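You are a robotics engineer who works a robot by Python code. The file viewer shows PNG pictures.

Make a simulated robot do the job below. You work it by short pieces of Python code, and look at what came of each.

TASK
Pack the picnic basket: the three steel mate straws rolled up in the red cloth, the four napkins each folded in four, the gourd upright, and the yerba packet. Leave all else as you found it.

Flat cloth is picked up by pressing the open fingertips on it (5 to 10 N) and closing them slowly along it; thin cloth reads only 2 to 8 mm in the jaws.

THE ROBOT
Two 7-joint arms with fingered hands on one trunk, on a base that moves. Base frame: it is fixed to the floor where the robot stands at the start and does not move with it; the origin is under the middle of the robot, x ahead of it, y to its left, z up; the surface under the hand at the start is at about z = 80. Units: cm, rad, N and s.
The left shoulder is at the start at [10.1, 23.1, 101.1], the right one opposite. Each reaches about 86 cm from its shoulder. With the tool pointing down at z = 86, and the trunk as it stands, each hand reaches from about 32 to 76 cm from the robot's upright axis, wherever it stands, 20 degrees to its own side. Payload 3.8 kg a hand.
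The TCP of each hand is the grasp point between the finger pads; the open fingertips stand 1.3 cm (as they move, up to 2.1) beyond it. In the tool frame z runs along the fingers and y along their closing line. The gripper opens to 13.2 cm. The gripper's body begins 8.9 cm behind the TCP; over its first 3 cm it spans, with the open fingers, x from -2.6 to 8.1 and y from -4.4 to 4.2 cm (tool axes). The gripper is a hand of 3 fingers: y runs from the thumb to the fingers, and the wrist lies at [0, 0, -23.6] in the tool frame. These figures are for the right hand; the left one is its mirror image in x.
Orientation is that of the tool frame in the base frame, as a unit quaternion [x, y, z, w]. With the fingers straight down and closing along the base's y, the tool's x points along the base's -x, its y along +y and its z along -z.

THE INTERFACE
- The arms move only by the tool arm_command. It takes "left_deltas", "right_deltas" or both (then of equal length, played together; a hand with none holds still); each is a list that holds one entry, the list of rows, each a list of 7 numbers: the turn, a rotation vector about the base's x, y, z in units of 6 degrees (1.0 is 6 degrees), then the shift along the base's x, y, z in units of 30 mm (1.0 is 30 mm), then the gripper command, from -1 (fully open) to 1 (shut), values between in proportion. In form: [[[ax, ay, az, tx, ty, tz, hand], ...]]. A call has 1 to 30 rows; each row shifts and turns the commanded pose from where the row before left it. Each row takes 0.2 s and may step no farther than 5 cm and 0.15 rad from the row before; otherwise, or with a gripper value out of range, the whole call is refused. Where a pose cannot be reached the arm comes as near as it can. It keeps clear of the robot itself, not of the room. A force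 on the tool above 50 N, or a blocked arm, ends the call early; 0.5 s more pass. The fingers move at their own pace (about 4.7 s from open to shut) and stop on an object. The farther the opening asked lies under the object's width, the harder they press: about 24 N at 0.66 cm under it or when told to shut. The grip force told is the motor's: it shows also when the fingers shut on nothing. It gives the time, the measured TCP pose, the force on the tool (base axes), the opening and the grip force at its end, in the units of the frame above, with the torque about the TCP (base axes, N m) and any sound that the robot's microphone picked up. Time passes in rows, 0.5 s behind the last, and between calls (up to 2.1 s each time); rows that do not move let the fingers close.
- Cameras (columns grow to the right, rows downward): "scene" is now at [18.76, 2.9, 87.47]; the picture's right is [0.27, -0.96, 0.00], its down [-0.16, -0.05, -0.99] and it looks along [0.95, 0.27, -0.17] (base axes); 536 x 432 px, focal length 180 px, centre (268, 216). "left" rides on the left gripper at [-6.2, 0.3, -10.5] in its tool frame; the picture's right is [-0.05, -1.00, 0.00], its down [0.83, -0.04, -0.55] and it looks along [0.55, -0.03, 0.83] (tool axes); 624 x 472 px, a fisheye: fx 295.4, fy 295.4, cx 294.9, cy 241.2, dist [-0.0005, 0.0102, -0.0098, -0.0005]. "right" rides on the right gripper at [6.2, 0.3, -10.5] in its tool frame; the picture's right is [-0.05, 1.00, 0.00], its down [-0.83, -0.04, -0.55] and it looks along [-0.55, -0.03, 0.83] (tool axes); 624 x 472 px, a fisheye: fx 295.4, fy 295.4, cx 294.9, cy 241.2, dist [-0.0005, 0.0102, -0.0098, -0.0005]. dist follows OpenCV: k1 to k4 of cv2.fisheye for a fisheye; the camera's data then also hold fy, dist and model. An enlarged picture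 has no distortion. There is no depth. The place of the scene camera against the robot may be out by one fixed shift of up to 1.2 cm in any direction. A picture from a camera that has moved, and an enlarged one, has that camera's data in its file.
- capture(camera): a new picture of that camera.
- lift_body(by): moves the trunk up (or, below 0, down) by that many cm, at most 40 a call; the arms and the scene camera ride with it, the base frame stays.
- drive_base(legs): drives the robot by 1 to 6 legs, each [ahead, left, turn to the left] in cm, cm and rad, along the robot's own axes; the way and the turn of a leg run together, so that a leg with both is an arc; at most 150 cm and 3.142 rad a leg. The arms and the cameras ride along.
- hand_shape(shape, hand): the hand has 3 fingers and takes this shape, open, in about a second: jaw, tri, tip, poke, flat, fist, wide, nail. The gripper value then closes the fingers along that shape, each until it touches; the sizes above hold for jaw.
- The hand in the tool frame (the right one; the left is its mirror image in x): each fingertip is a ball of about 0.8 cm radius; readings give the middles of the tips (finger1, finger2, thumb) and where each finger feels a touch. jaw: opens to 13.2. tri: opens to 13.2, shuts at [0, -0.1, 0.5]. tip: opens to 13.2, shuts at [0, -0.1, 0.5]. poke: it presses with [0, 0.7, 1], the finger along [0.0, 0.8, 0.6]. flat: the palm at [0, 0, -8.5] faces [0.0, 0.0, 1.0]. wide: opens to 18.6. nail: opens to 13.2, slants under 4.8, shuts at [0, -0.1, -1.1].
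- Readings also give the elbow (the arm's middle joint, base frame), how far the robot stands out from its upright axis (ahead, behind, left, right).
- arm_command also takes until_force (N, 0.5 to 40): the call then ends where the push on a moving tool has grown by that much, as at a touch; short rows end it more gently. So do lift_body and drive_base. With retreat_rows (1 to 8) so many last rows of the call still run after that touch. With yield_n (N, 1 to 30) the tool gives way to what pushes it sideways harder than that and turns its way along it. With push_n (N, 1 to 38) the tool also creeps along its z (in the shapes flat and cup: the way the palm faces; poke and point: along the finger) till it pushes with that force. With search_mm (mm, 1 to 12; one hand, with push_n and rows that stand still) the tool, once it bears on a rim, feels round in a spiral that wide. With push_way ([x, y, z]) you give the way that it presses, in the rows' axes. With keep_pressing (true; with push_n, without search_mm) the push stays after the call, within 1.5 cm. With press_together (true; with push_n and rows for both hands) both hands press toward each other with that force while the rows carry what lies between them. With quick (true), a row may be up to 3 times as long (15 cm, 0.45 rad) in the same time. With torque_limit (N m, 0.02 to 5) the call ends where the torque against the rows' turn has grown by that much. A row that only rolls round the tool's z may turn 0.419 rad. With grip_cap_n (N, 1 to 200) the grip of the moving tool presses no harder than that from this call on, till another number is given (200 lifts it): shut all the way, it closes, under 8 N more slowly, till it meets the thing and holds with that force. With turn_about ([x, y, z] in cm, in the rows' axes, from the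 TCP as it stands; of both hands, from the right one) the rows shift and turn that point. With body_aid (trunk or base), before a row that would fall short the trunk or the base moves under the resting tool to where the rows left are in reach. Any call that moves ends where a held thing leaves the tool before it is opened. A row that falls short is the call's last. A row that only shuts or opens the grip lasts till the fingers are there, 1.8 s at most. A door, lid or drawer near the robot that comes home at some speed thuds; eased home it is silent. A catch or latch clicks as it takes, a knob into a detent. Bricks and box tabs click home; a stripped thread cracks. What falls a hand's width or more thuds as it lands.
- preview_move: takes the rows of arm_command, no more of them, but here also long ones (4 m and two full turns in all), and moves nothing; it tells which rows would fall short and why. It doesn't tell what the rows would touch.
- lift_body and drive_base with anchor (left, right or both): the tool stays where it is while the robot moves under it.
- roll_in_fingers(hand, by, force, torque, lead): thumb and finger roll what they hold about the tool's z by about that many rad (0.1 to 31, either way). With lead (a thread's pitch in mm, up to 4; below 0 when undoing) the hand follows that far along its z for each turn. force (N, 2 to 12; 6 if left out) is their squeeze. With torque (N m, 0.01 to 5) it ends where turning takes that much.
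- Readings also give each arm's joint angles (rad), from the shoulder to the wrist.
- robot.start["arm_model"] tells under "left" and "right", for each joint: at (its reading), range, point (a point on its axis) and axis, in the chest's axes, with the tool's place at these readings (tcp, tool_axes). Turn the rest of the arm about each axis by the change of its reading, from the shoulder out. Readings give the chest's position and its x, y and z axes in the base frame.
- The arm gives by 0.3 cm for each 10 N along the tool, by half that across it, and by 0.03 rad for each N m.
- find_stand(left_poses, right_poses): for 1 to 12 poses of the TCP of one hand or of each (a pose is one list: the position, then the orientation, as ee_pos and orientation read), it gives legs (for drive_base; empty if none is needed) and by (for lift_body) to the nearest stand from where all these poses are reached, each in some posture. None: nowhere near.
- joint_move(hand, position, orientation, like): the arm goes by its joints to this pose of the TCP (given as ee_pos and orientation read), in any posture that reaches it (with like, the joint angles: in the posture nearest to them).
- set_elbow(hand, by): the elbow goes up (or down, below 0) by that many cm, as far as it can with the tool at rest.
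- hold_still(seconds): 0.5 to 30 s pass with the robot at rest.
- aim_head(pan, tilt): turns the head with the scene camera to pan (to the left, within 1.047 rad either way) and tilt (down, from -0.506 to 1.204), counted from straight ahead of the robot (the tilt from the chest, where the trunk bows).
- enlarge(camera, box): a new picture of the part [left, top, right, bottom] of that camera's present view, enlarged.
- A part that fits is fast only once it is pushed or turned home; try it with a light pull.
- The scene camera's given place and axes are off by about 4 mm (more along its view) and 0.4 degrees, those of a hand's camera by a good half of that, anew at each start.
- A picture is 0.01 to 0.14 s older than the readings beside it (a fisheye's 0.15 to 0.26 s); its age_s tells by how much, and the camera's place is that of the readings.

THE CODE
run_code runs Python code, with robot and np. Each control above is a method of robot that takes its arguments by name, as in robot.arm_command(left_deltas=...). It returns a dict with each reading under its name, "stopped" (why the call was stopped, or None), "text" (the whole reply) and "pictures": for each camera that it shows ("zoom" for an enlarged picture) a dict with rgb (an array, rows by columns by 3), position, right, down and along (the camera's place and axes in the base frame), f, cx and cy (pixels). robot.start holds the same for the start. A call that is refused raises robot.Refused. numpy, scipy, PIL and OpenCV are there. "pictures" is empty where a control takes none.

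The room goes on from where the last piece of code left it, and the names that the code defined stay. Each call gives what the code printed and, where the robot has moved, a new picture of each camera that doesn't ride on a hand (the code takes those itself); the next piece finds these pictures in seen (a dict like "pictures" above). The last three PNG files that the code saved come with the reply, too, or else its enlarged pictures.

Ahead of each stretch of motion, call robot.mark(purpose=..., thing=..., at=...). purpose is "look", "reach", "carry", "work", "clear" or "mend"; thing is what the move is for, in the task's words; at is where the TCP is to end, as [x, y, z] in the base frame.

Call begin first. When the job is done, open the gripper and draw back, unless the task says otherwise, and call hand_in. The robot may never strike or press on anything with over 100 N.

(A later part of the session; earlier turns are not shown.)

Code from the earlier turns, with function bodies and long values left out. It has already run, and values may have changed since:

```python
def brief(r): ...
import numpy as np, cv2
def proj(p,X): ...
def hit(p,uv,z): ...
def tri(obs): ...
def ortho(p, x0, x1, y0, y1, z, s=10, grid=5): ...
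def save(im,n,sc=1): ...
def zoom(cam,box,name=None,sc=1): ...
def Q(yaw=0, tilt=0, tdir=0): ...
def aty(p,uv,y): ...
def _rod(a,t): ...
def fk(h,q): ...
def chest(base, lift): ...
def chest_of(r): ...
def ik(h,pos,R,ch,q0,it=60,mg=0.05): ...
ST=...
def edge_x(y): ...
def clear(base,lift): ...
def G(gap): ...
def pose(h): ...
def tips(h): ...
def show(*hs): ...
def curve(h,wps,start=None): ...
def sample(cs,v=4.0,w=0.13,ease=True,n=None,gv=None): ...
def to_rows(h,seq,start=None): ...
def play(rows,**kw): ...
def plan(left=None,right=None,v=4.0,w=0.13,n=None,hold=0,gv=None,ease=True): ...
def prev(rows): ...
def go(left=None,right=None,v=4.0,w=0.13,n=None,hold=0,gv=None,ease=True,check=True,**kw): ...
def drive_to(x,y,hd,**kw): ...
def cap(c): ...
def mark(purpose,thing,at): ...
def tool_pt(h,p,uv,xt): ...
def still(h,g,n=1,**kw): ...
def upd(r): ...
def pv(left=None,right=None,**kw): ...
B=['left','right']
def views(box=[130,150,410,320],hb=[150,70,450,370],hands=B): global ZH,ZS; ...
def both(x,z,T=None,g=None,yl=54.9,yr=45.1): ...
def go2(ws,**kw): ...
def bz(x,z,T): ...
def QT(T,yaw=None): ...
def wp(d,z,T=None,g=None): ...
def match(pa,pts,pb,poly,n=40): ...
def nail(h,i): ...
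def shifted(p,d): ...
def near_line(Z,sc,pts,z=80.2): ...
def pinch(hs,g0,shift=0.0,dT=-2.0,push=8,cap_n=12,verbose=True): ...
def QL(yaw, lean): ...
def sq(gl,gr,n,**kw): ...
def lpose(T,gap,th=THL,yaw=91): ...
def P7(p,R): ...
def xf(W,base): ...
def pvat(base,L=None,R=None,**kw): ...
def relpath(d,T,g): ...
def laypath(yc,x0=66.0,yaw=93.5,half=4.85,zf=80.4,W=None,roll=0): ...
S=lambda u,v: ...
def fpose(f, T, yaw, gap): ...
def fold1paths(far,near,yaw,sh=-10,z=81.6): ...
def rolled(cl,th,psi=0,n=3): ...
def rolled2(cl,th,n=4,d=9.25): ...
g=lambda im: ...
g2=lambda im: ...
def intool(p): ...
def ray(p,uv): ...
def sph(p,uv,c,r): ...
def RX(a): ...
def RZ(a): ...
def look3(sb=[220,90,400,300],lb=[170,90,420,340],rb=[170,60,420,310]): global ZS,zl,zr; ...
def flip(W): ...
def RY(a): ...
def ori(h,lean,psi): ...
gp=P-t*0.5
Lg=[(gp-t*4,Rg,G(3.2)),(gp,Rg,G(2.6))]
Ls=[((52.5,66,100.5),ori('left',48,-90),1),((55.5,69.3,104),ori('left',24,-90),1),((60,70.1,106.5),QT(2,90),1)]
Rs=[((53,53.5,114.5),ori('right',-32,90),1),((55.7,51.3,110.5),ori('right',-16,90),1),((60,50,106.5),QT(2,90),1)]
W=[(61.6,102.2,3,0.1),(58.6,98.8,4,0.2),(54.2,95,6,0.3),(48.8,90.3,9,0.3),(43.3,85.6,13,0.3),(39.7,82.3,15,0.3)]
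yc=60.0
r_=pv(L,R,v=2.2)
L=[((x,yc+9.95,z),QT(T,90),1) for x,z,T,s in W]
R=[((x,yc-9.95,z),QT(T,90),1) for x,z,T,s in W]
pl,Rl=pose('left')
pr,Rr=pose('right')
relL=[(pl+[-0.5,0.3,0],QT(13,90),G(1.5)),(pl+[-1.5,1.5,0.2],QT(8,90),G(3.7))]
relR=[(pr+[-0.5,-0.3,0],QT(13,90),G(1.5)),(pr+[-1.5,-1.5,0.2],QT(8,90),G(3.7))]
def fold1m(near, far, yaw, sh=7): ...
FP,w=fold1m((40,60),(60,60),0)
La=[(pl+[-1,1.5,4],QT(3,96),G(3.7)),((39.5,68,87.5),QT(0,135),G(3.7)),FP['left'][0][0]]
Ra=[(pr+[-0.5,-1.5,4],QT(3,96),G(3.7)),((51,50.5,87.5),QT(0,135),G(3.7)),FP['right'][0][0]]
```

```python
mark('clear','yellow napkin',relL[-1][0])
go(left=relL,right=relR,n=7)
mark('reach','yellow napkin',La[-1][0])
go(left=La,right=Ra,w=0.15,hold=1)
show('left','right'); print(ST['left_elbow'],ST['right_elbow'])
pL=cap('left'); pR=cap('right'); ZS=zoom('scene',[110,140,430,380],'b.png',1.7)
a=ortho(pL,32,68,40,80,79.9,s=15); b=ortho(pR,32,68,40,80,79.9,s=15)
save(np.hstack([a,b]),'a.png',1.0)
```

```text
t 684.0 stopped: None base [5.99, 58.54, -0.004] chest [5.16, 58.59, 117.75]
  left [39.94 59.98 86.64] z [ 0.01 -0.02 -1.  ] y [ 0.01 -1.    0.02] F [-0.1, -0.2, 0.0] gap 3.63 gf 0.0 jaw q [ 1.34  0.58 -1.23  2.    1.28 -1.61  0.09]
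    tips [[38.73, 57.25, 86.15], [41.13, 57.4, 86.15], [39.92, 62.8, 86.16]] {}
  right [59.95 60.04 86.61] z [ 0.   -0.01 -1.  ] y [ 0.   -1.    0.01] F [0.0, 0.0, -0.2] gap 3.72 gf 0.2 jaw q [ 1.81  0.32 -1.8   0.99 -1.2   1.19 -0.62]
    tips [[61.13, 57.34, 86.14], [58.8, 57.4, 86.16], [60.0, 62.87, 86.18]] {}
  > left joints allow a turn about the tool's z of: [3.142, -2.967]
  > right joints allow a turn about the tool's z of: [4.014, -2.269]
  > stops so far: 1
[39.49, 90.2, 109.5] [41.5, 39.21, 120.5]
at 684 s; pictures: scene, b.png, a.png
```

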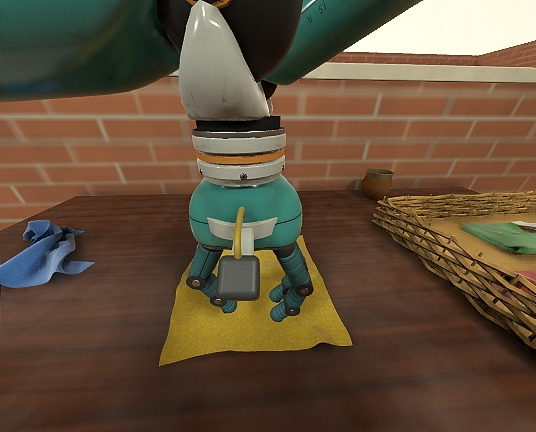

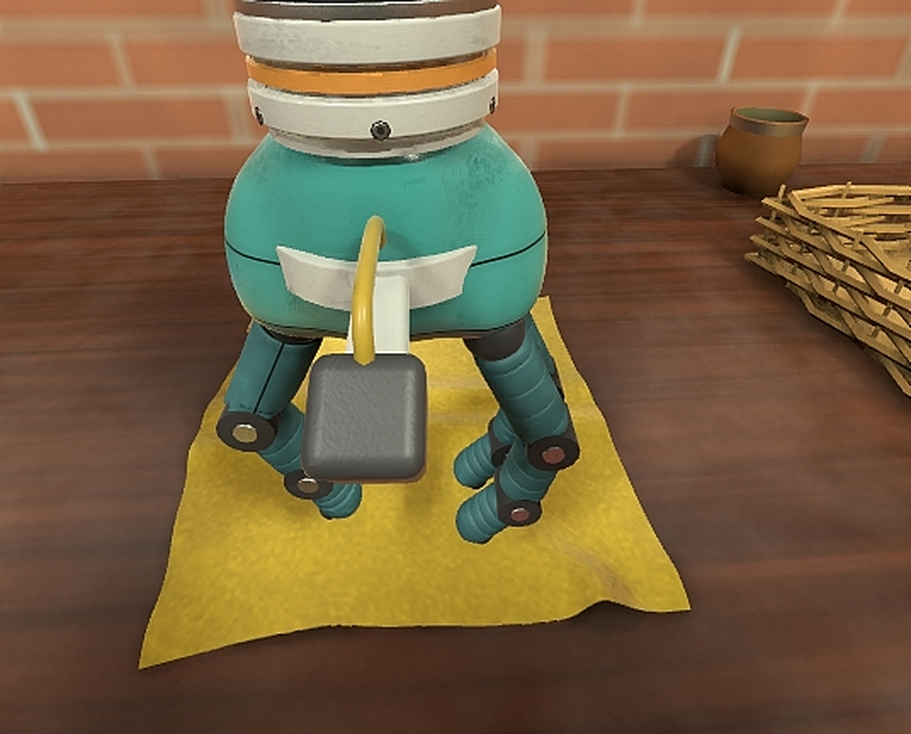

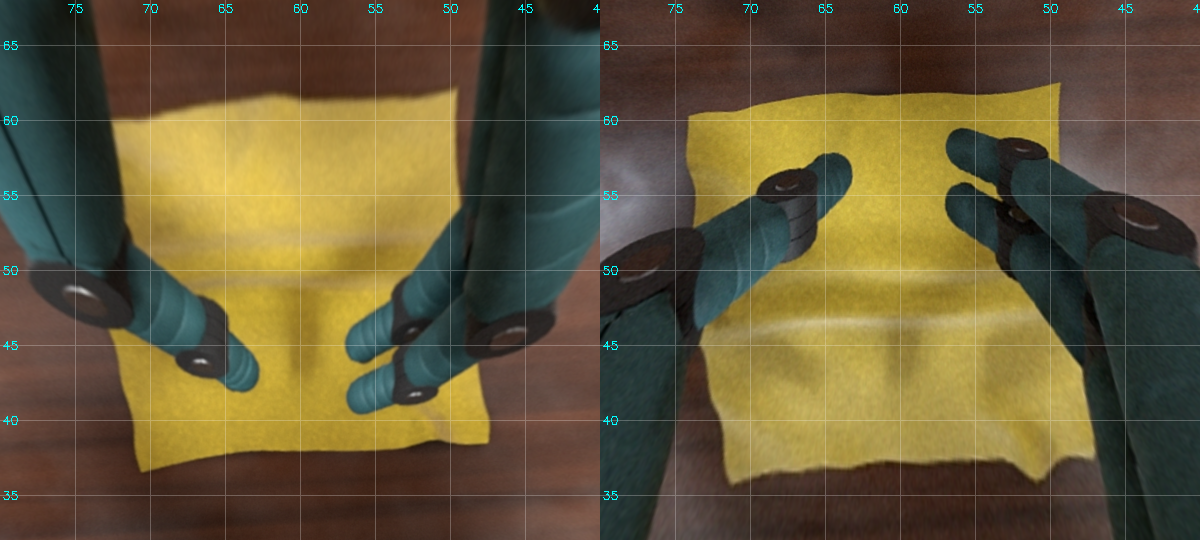

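```python
yaw=5.5
FP,w=fold1m((39.95,59.35),(59.6,61.6),yaw)
mark('reach','yellow napkin',FP['left'][0][1][0])
go(left=[FP['left'][0][1]],right=[FP['right'][0][1]],v=2.5)
mark('work','yellow napkin',FP['left'][0][1][0]-[0,0,0.7])
pinch(B,3.7,shift=0,dT=-3,push=9)
show('left','right')
views([110,140,430,380])
```

```text
press {'left': (11.5, 1.15, 3.78), 'right': (12.8, 0.29, 3.84)}
press {'left': (7.7, -0.2, 3.72), 'right': (9.1, 0.33, 3.5)}
t 689.6 stopped: None base [5.99, 58.54, -0.004] chest [5.05, 58.58, 117.77]
  left [39.89 59.29 80.94] z [ 0.   -0.04 -1.  ] y [ 0.09 -0.99  0.04] F [0.9, -0.5, 8.8] gap 0.9 gf 12.2 jaw q [ 1.24  0.55 -1.29  1.93  1.16 -1.52  0.13]
    tips [[38.85, 58.45, 80.69], [41.16, 58.52, 80.69], [39.78, 60.01, 80.85]] {}
  right [59.61 61.56 80.9 ] z [ 0.01 -0.06 -1.  ] y [ 0.1  -0.99  0.06] F [-1.0, -0.3, 9.8] gap 0.74 gf 11.9 jaw q [ 1.72  0.16 -1.83  0.81 -1.26  1.19 -0.74]
    tips [[60.89, 60.99, 80.65], [58.54, 60.59, 80.6], [59.57, 62.09, 80.73]] {}
  > left joints allow a turn about the tool's z of: [3.316, -3.142]
  > right joints allow a turn about the tool's z of: [3.84, -2.269]
  > stops so far: 1
at 690 s; pictures: scene, a.png, b.png
```

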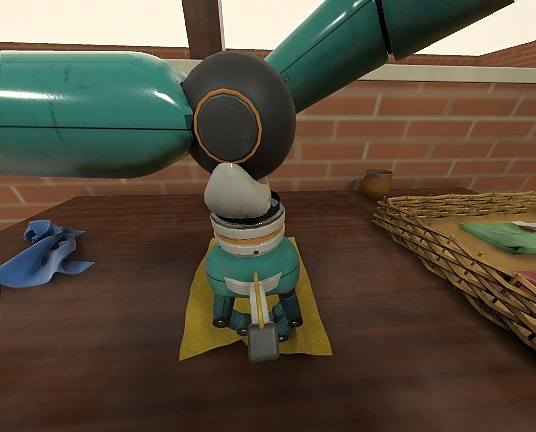

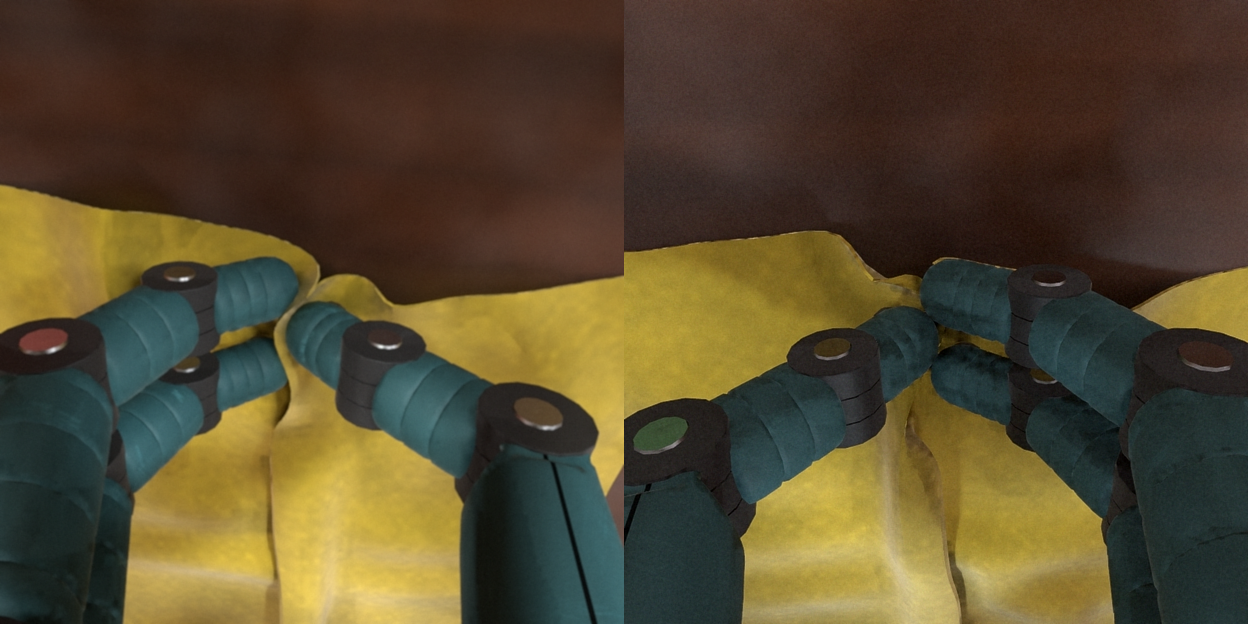

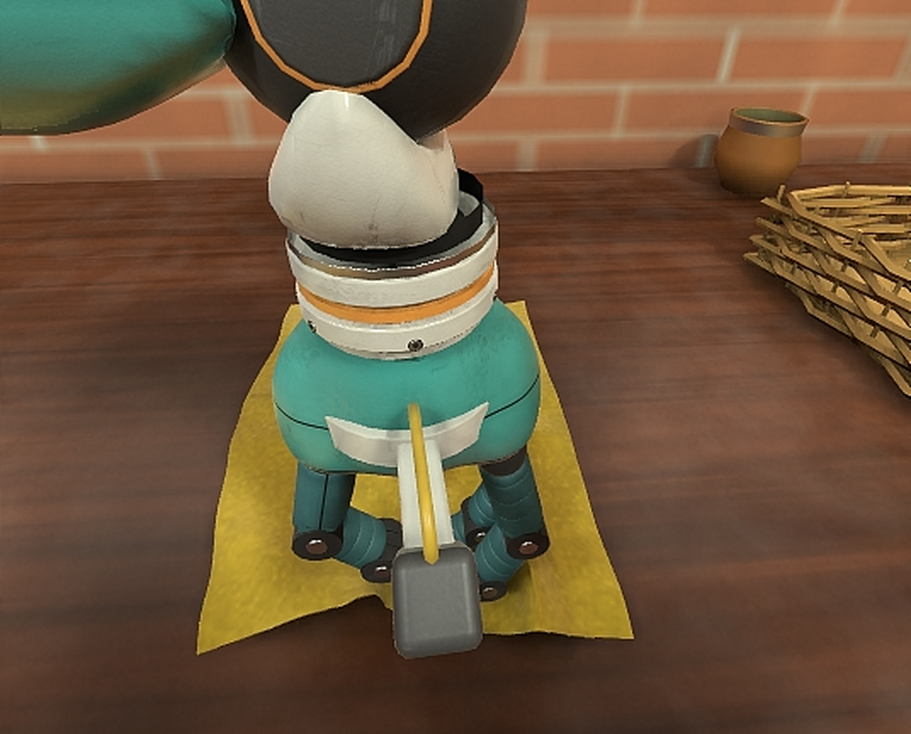

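```python
z1=zoom('right',[245,170,345,290]); z2=zoom('left',[240,300,340,400]); z3=zoom('right',[245,220,375,420])
save(g(z1['rgb']),'a.png',1.3); save(np.hstack([z2['rgb'],z3['rgb']]),'b.png',1.0)
pR=cap('right'); save(ortho(pR,44,66,46,78,79.9,s=25),'c.png',1.0)
```

```text
at 690 s; pictures: a.png, b.png, c.png
```

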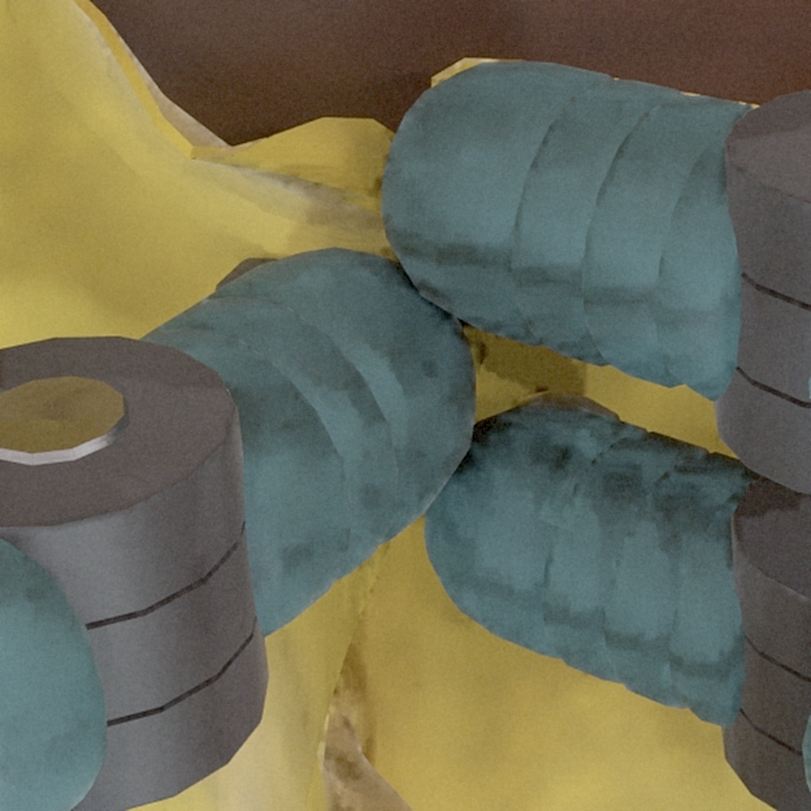

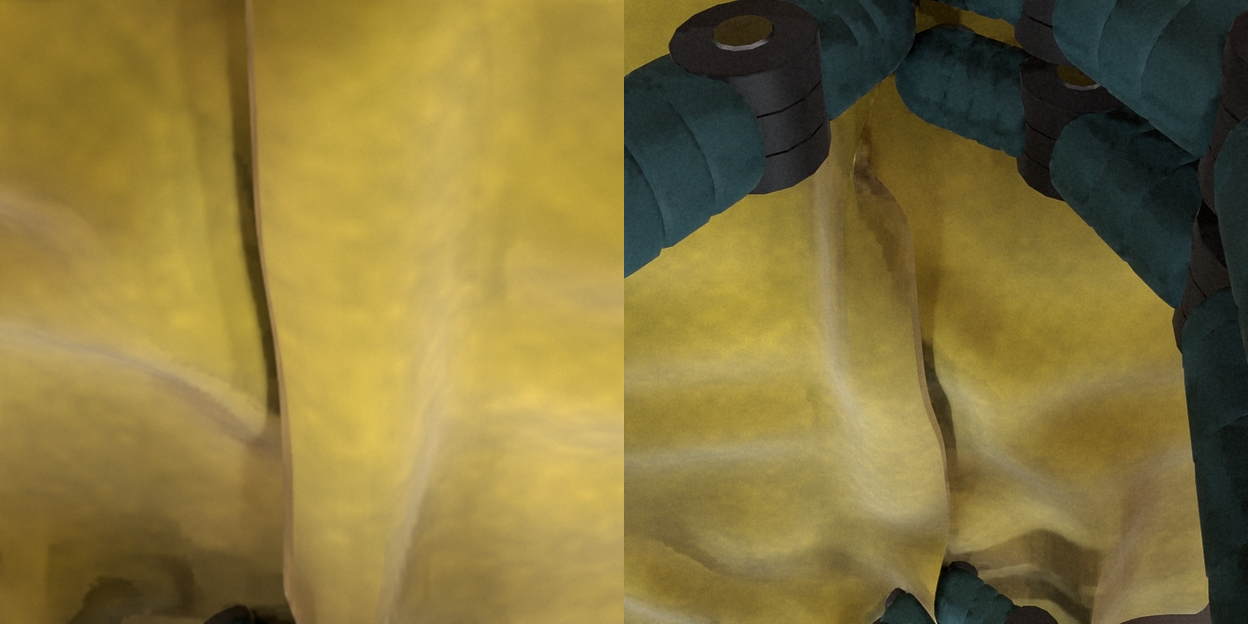

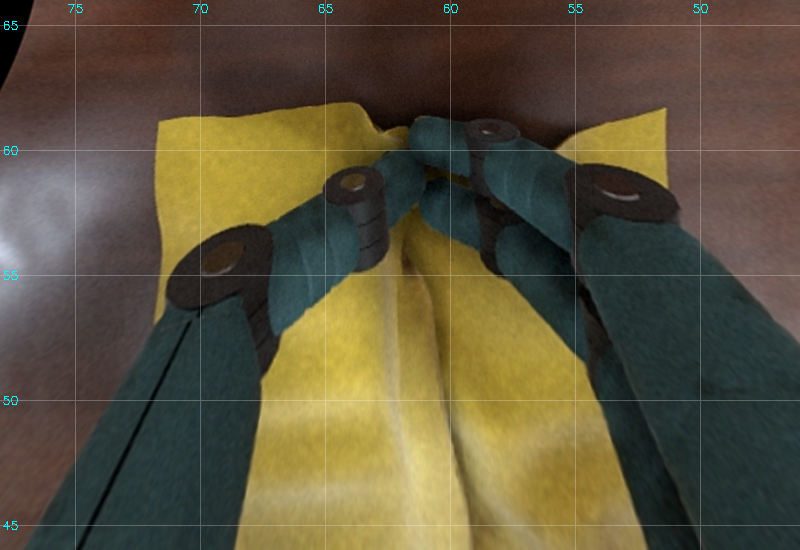

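```python
pr,Rr=pose('right')
mark('mend','yellow napkin',pr+[0,0,2])
go(right=[(pr+[0,0,1.0],QT(-2,185.5),1),(pr+[0,0,2.0],QT(-1,185.5),G(3.7))],n=7)
show('left','right')
z1=zoom('right',[195,120,395,320]); save(z1['rgb'],'a.png',1.3)
pR=cap('right'); save(ortho(pR,44,66,46,78,79.9,s=25),'c.png',1.0)
```

```text
t 691.9 stopped: None base [6.0, 58.54, -0.004] chest [5.12, 58.59, 117.77]
  left [39.9  59.33 80.96] z [ 0.   -0.04 -1.  ] y [ 0.09 -0.99  0.04] F [-0.4, -0.8, 7.5] gap 0.81 gf 12.4 jaw q [ 1.24  0.55 -1.29  1.93  1.16 -1.52  0.13]
    tips [[38.86, 58.49, 80.71], [41.17, 58.56, 80.7], [39.8, 59.9, 80.91]] {}
  right [59.59 61.53 82.48] z [ 0.   -0.02 -1.  ] y [ 0.09 -1.    0.02] F [-0.2, -0.2, 0.0] gap 3.6 gf 0.0 jaw q [ 1.74  0.23 -1.81  0.89 -1.25  1.16 -0.71]
    tips [[61.02, 59.08, 81.94], [58.66, 58.87, 82.05], [59.38, 64.22, 81.99]] {}
  > right joints allow a turn about the tool's z of: [3.84, -2.269]
  > stops so far: 1
at 692 s; pictures: scene, a.png, c.png
```

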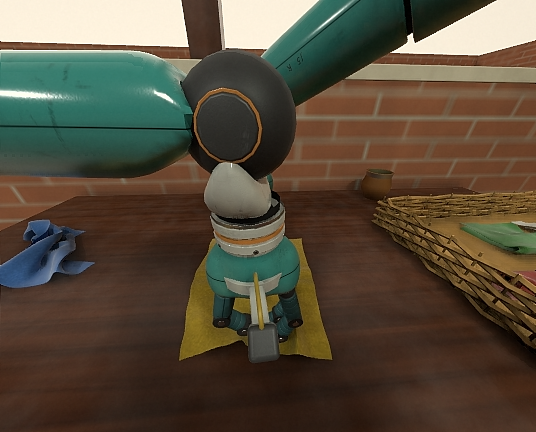

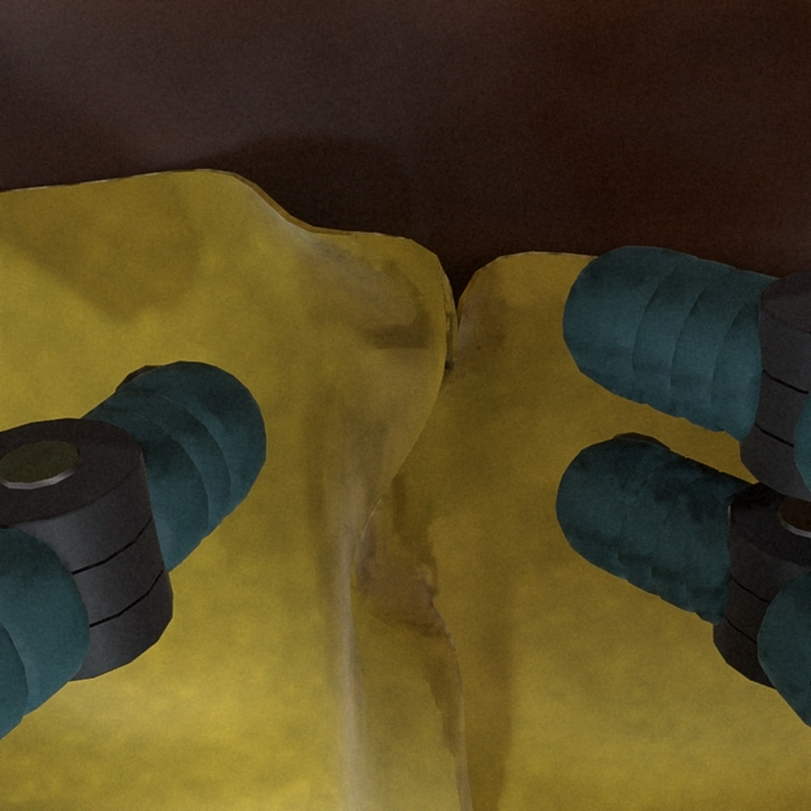

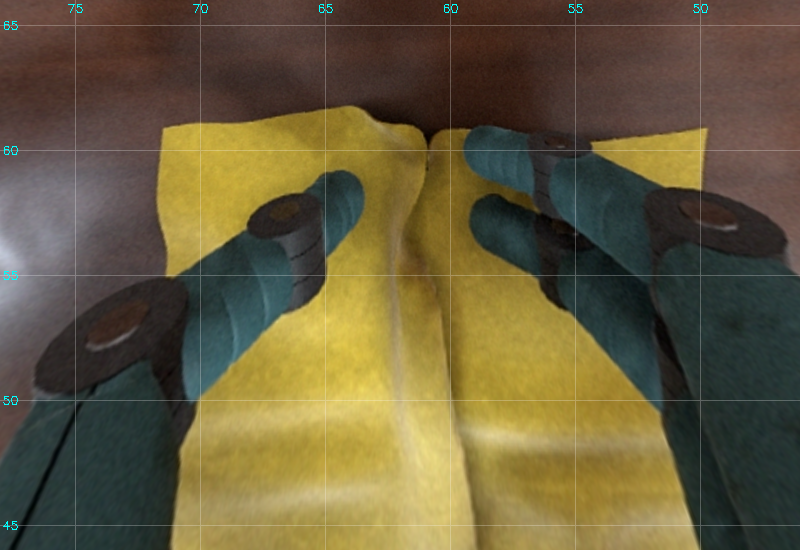

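```python
pL=cap('left'); pR=cap('right')
a=ortho(pL,36,66,44,76,80.0,s=20); b=ortho(pR,36,66,44,76,80.0,s=20)
save(np.hstack([a,b]),'a.png',1.0)
z2=zoom('left',[230,300,350,420]); save(z2['rgb'],'b.png',1.2)
```

```text
at 692 s; pictures: a.png, b.png
```

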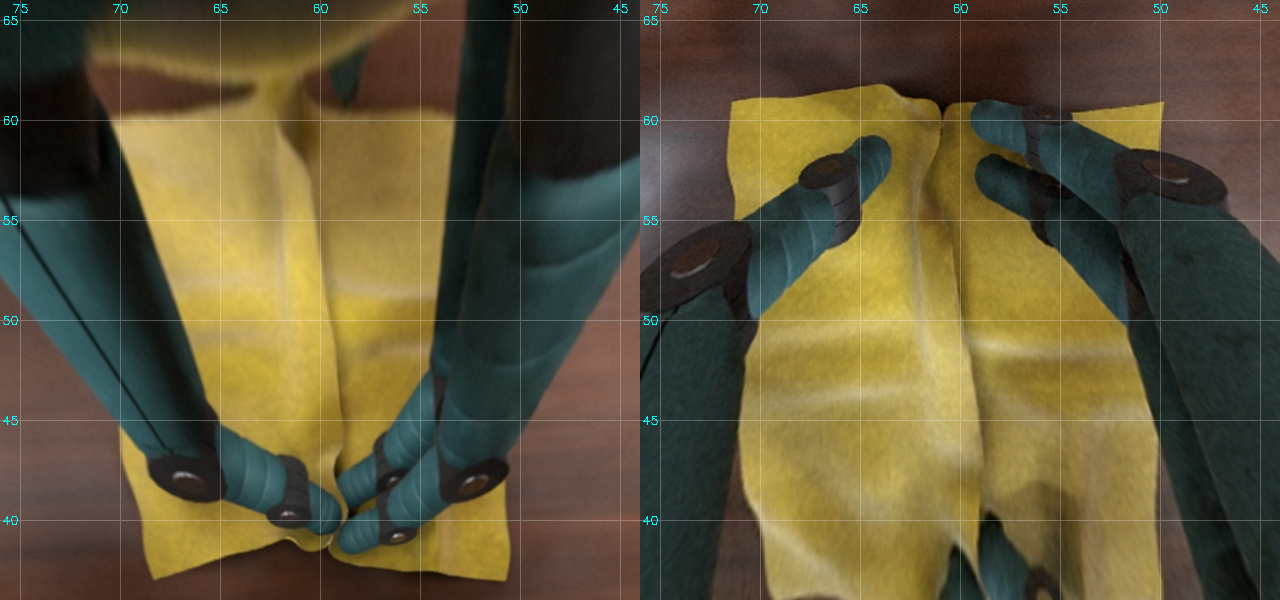

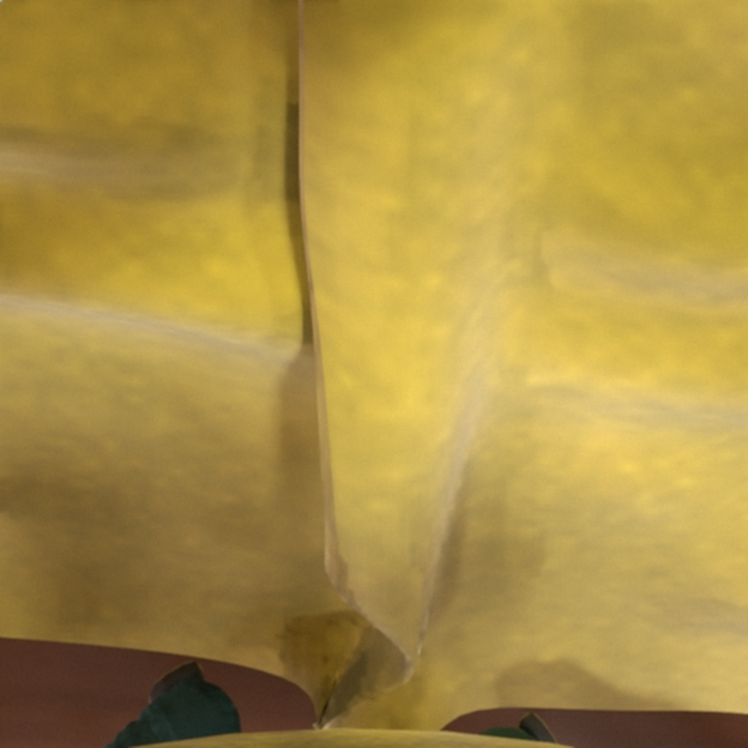

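```python
for a_,b_ in [((355,575),(410,680)),((455,650),(327,570)),((450,370),(318,728))]:
    print(tri([(z1,np.array(a_)/1.3),(z2,np.array(b_)/1.2)]))
for z in (80,81,82): print(z,hit(z1,np.array((450,370))/1.3,z),hit(z1,np.array((400,235))/1.3,z),hit(z1,np.array((510,253))/1.3,z))
z3=zoom('right',[275,165,335,235]); save(g(z3['rgb']),'a.png',1.2)
```

```text
(array([56.89, 61.97, 81.5 ]), array([0.11, 0.11]))
(array([55.13, 60.51, 80.99]), array([0.09, 0.09]))
(array([59.74, 60.89, 81.08]), array([0.08, 0.08]))
80 [59.18 60.88 80.  ] [61.02 61.61 80.  ] [60.83 60.23 80.  ]
81 [59.69 60.96 81.  ] [61.39 61.64 81.  ] [61.21 60.36 81.  ]
82 [60.2  61.05 82.  ] [61.75 61.67 82.  ] [61.59 60.5  82.  ]
at 692 s; pictures: a.png
```

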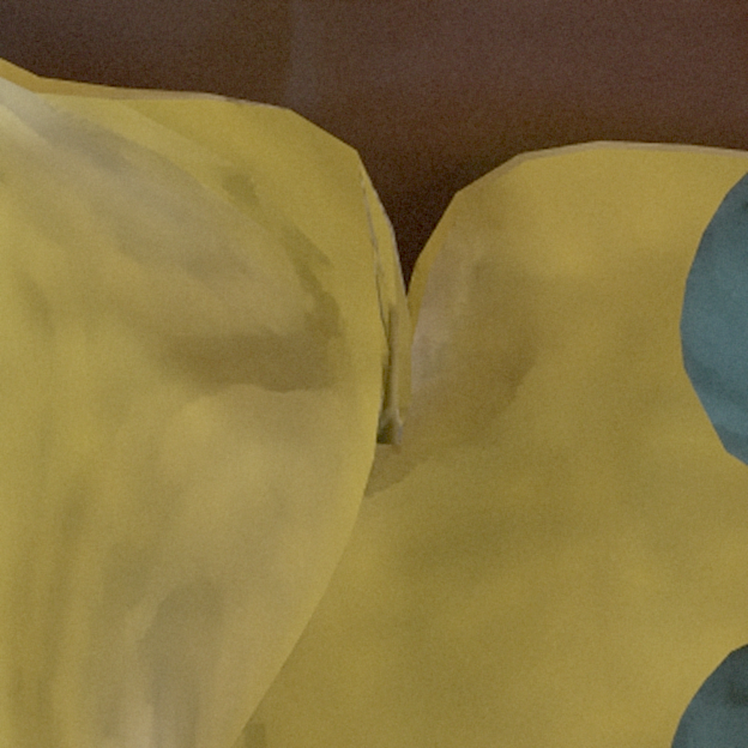

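```python
mark('mend','yellow napkin',[57.6,60.9,81])
go(right=[((57.6,60.9,82.2),QT(-0.3,185),G(3.1)),((57.6,60.9,81.4),QT(-0.3,185),G(3.1))],n=4)
pinch('right',3.1,shift=0,dT=-2.5,push=6)
show('left','right')
z1=zoom('right',[195,120,395,320]); z2=zoom('left',[230,300,350,420]); save(np.hstack([g(z1['rgb']),z2['rgb']]),'a.png',1.0)
pR=cap('right'); save(ortho(pR,44,66,46,78,79.9,s=25),'c.png',1.0)
```

```text
press {'right': (9.3, -0.65, 3.16)}
press {'right': (6.8, 0.4, 3.04)}
t 697.0 stopped: None base [6.0, 58.54, -0.004] chest [5.07, 58.58, 117.77]
  left [39.89 59.32 80.96] z [ 0.   -0.04 -1.  ] y [ 0.09 -0.99  0.04] F [0.6, -0.2, 8.7] gap 0.78 gf 12.3 jaw q [ 1.24  0.55 -1.29  1.93  1.16 -1.52  0.13]
    tips [[38.85, 58.48, 80.71], [41.16, 58.55, 80.71], [39.79, 59.89, 80.91]] {}
  right [57.62 60.93 80.95] z [ 0.01 -0.06 -1.  ] y [ 0.09 -0.99  0.06] F [-0.9, -0.1, 7.3] gap 0.84 gf 12.5 jaw q [ 1.74  0.24 -1.85  0.99 -1.29  1.14 -0.62]
    tips [[58.88, 60.05, 80.61], [56.47, 59.95, 80.56], [57.58, 61.61, 80.77]] {}
  > right joints allow a turn about the tool's z of: [3.84, -2.269]
  > stops so far: 1
at 697 s; pictures: scene, a.png, c.png
```

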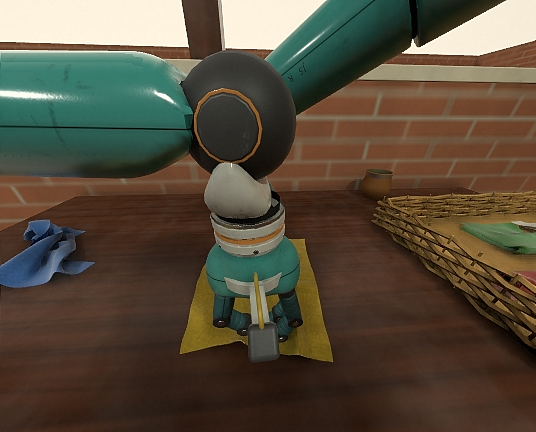

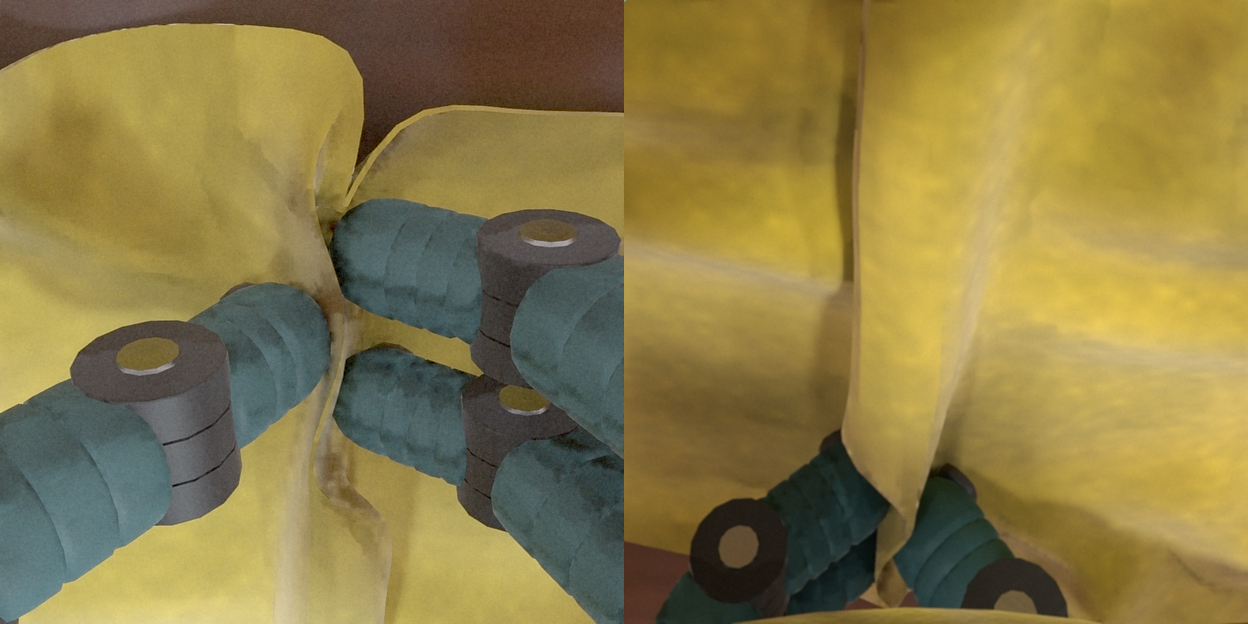

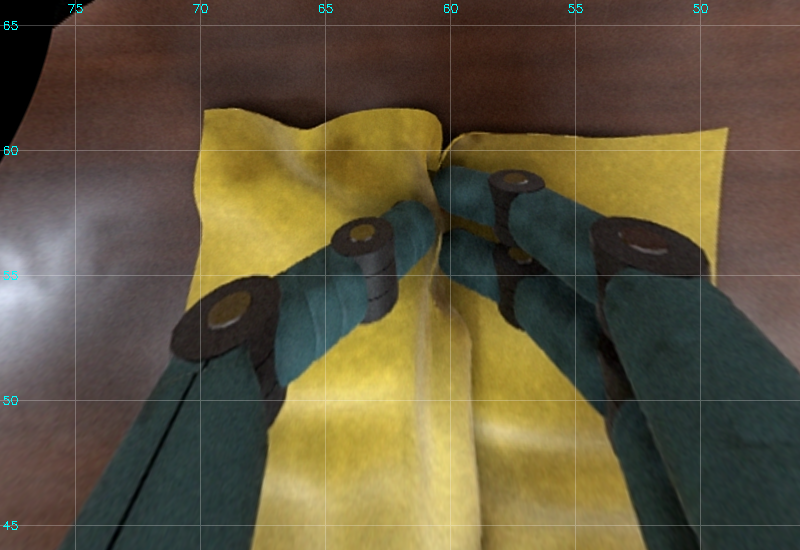

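```python
pr,Rr=pose('right')
go(right=[(pr+[0,0,0.75],QT(-2,185),1),((57.7,59.95,82.0),QT(0,185),G(2.1)),((57.7,59.9,81.4),QT(0.8,185),G(2.1))],n=8)
pinch('right',2.1,shift=1,dT=-1,push=6)
show('right')
z1=zoom('right',[195,120,395,320]); z2=zoom('left',[230,300,350,420]); save(np.hstack([g(z1['rgb']),z2['rgb']]),'a.png',1.0)
pR=cap('right'); save(ortho(pR,44,66,46,78,79.9,s=25),'c.png',1.0)
```

```text
press {'right': (6.9, -0.72, 2.11)}
press {'right': (6.5, -0.76, 2.14)}
press {'right': (6.4, 0.4, 2.14)}
t 703.3 stopped: None base [6.0, 58.54, -0.004] chest [5.08, 58.57, 117.77]
  right [57.61 60.83 80.95] z [ 0.01 -0.03 -1.  ] y [ 0.08 -1.    0.03] F [0.2, -2.1, 8.6] gap 0.68 gf 12.0 jaw q [ 1.74  0.26 -1.83  1.02 -1.29  1.12 -0.61]
    tips [[58.89, 60.09, 80.55], [56.48, 59.99, 80.64], [57.48, 61.47, 80.85]] {}
  > right joints allow a turn about the tool's z of: [3.84, -2.269]
  > stops so far: 1
at 703 s; pictures: scene, a.png, c.png
```

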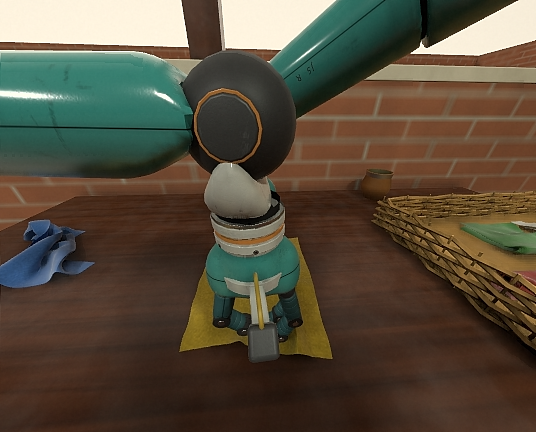

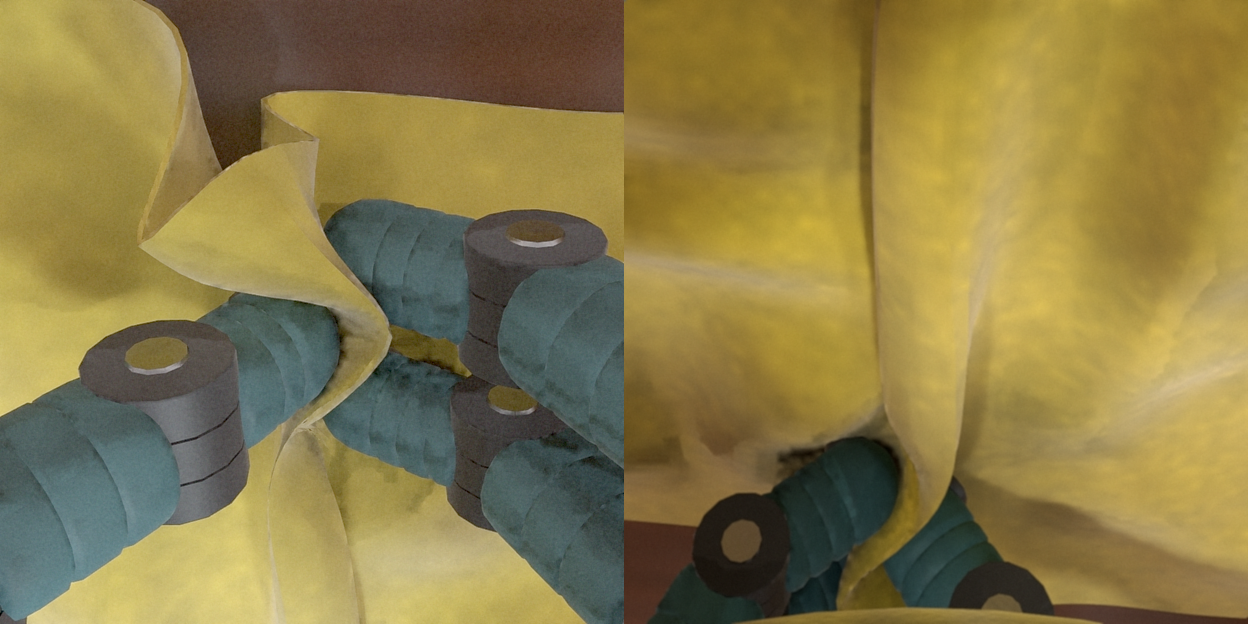

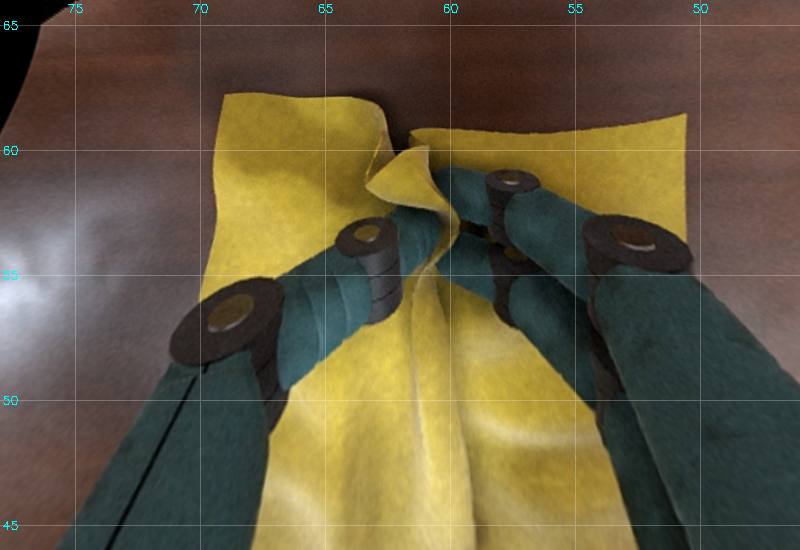

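```python
pl,Rl=pose('left'); pr,Rr=pose('right')
yaw=4.9
FP,w=fold1m(pl[:2]+[0.1,0],pr[:2],yaw)
Lr=[(p-[0,0,dz],R_,g_) for (p,R_,g_),dz in zip(FP['right'][1],(0.1,0.6,0.8))]
mark('work','yellow napkin',FP['left'][1][-1][0])
go(left=FP['left'][1],right=Lr,v=2.2,hold=1)
show('left','right')
views([110,140,330,350])
```

```text
t 705.3 stopped: None base [6.0, 58.54, -0.004] chest [5.16, 58.6, 117.75]
  left [39.38 66.45 93.29] z [ 0. -0. -1.] y [ 0.09 -1.    0.  ] F [0.4, -0.7, 0.1] gap 0.5 gf 11.8 jaw q [ 1.36  0.8  -1.08  2.18  1.45 -1.7   0.15]
    tips [[38.34, 65.63, 93.01], [40.62, 65.79, 92.85], [39.35, 67.0, 93.2]] {}
  right [56.94 67.91 92.46] z [-0. -0. -1.] y [ 0.08 -1.    0.  ] F [-0.4, 0.3, 0.0] gap 0.22 gf 12.3 jaw q [ 1.92  0.19 -1.7   0.93 -1.18  1.31 -0.6 ]
    tips [[58.2, 67.32, 92.05], [55.76, 67.11, 92.1], [56.93, 68.5, 92.33]] {}
  > left joints allow a turn about the tool's z of: [3.142, -2.793]
  > right joints allow a turn about the tool's z of: [3.84, -2.443]
  > stops so far: 1
at 706 s; pictures: scene, a.png, b.png
```

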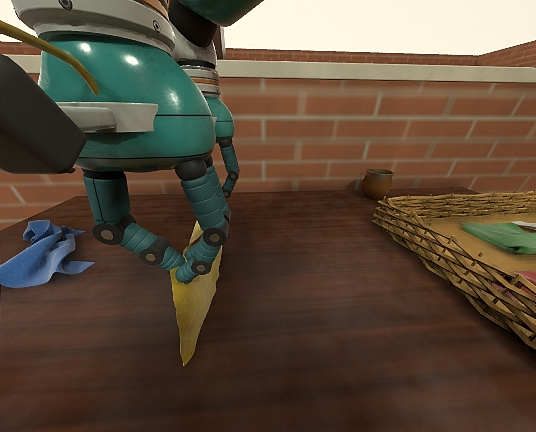

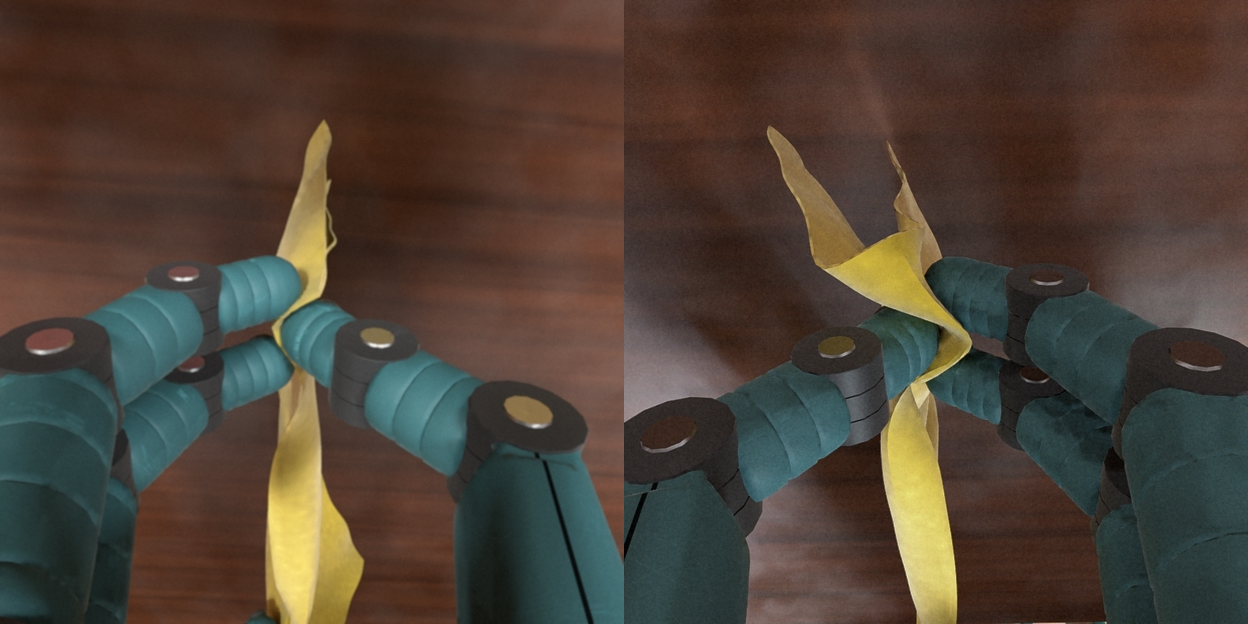

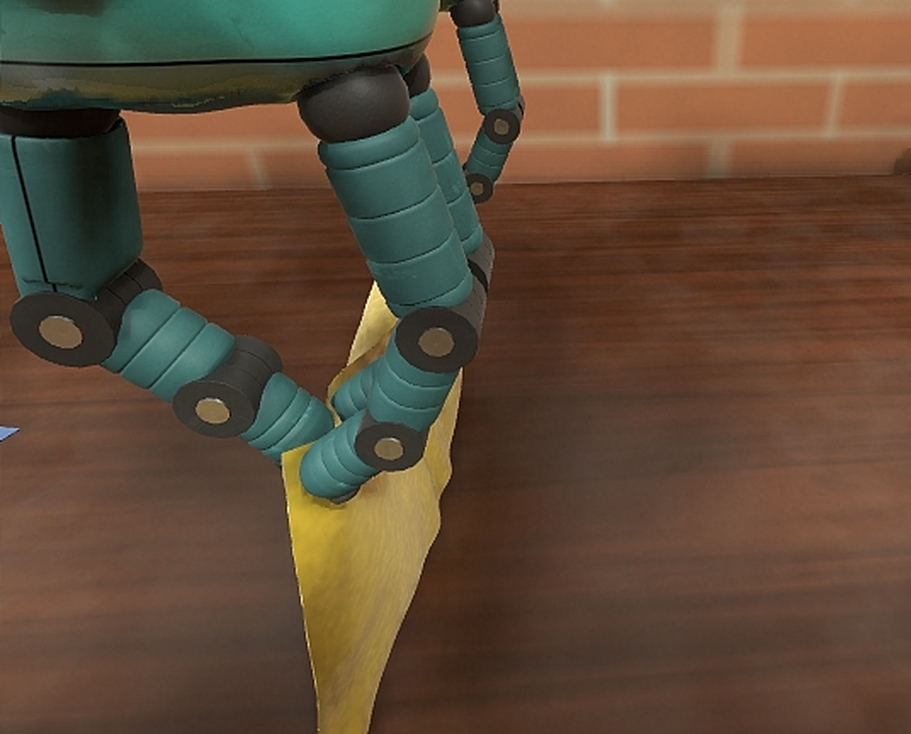

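```python
Ls=FP['left'][2]; Rs=[(p-[0,0,dz]-w*dw,R_,g_) for (p,R_,g_),dz,dw in zip(FP['right'][2],(0.8,0.8,0.6,0.2,0),(0,0,0.3,0.6,0.8))]
r_=pv(Ls,Rs,v=2); print(r_); assert r_[1]==['every row is in reach']
mark('work','yellow napkin',Ls[-1][0])
go(left=Ls,right=Rs,v=2.0)
show('left','right')
views([130,150,410,390])
pl,Rl=pose('left'); pr,Rr=pose('right')
Y=180+yaw
rel={'left':[(pl+w*1+[0,0,0.1],QT(16,Y),G(2.2)),(pl+w*2.4+[0,0,0.5],QT(10,Y),G(3.0))],'right':[(pr+w*1.4+[0,0,0.1],QT(16,Y),G(2.4)),(pr+w*3.4+[0,0,0.5],QT(10,Y),G(3.2))]}
R=[(pr+w*3.6+[0,0,4],QT(3,Y-4),G(3.6)),((56.5,49,88),QT(0,127),G(4.6)),((52.8,50.3,87.8),QT(0,101),G(5)),((50.4,52,87),QT(-0.5,90+yaw),G(5))]
L=[(pl+w*2.4+[0,0,4],QT(3,Y-4),G(3.6)),((41.5,57.5,88),QT(0,127),G(4.6)),((46,61.3,87.8),QT(0,101),G(5)),((49.5,61.5,87),QT(-0.3,90+yaw),G(5))]
print(pv(rel['left']+L,rel['right']+R,v=3.5))
```

```text
(11, ['every row is in reach'])
t 709.4 stopped: None base [5.99, 58.54, -0.004] chest [5.19, 58.59, 117.73]
  left [40.71 50.47 82.07] z [-0.04  0.41 -0.91] y [ 0.08 -0.91 -0.41] F [0.8, -0.9, -0.2] gap 0.5 gf 12.2 jaw q [ 1.59 -0.02 -1.51  1.19  1.46 -1.75  0.07]
    tips [[39.65, 49.82, 81.52], [41.93, 50.07, 81.34], [40.68, 51.01, 82.21]] {}
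  right [58.3  52.8  82.03] z [-0.04  0.41 -0.91] y [ 0.08 -0.91 -0.41] F [-0.1, 0.3, 0.7] gap 0.22 gf 11.9 jaw q [ 1.51  0.73 -1.6   1.31 -1.17  0.9  -0.97]
    tips [[59.55, 52.45, 81.37], [57.11, 52.2, 81.41], [58.29, 53.39, 82.15]] {}
  > left joints allow a turn about the tool's z of: [2.967, -2.967]
  > right joints allow a turn about the tool's z of: [4.712, -2.094]
  > stops so far: 1
(16, ['every row is in reach'])
at 709 s; pictures: scene, a.png, b.png
```

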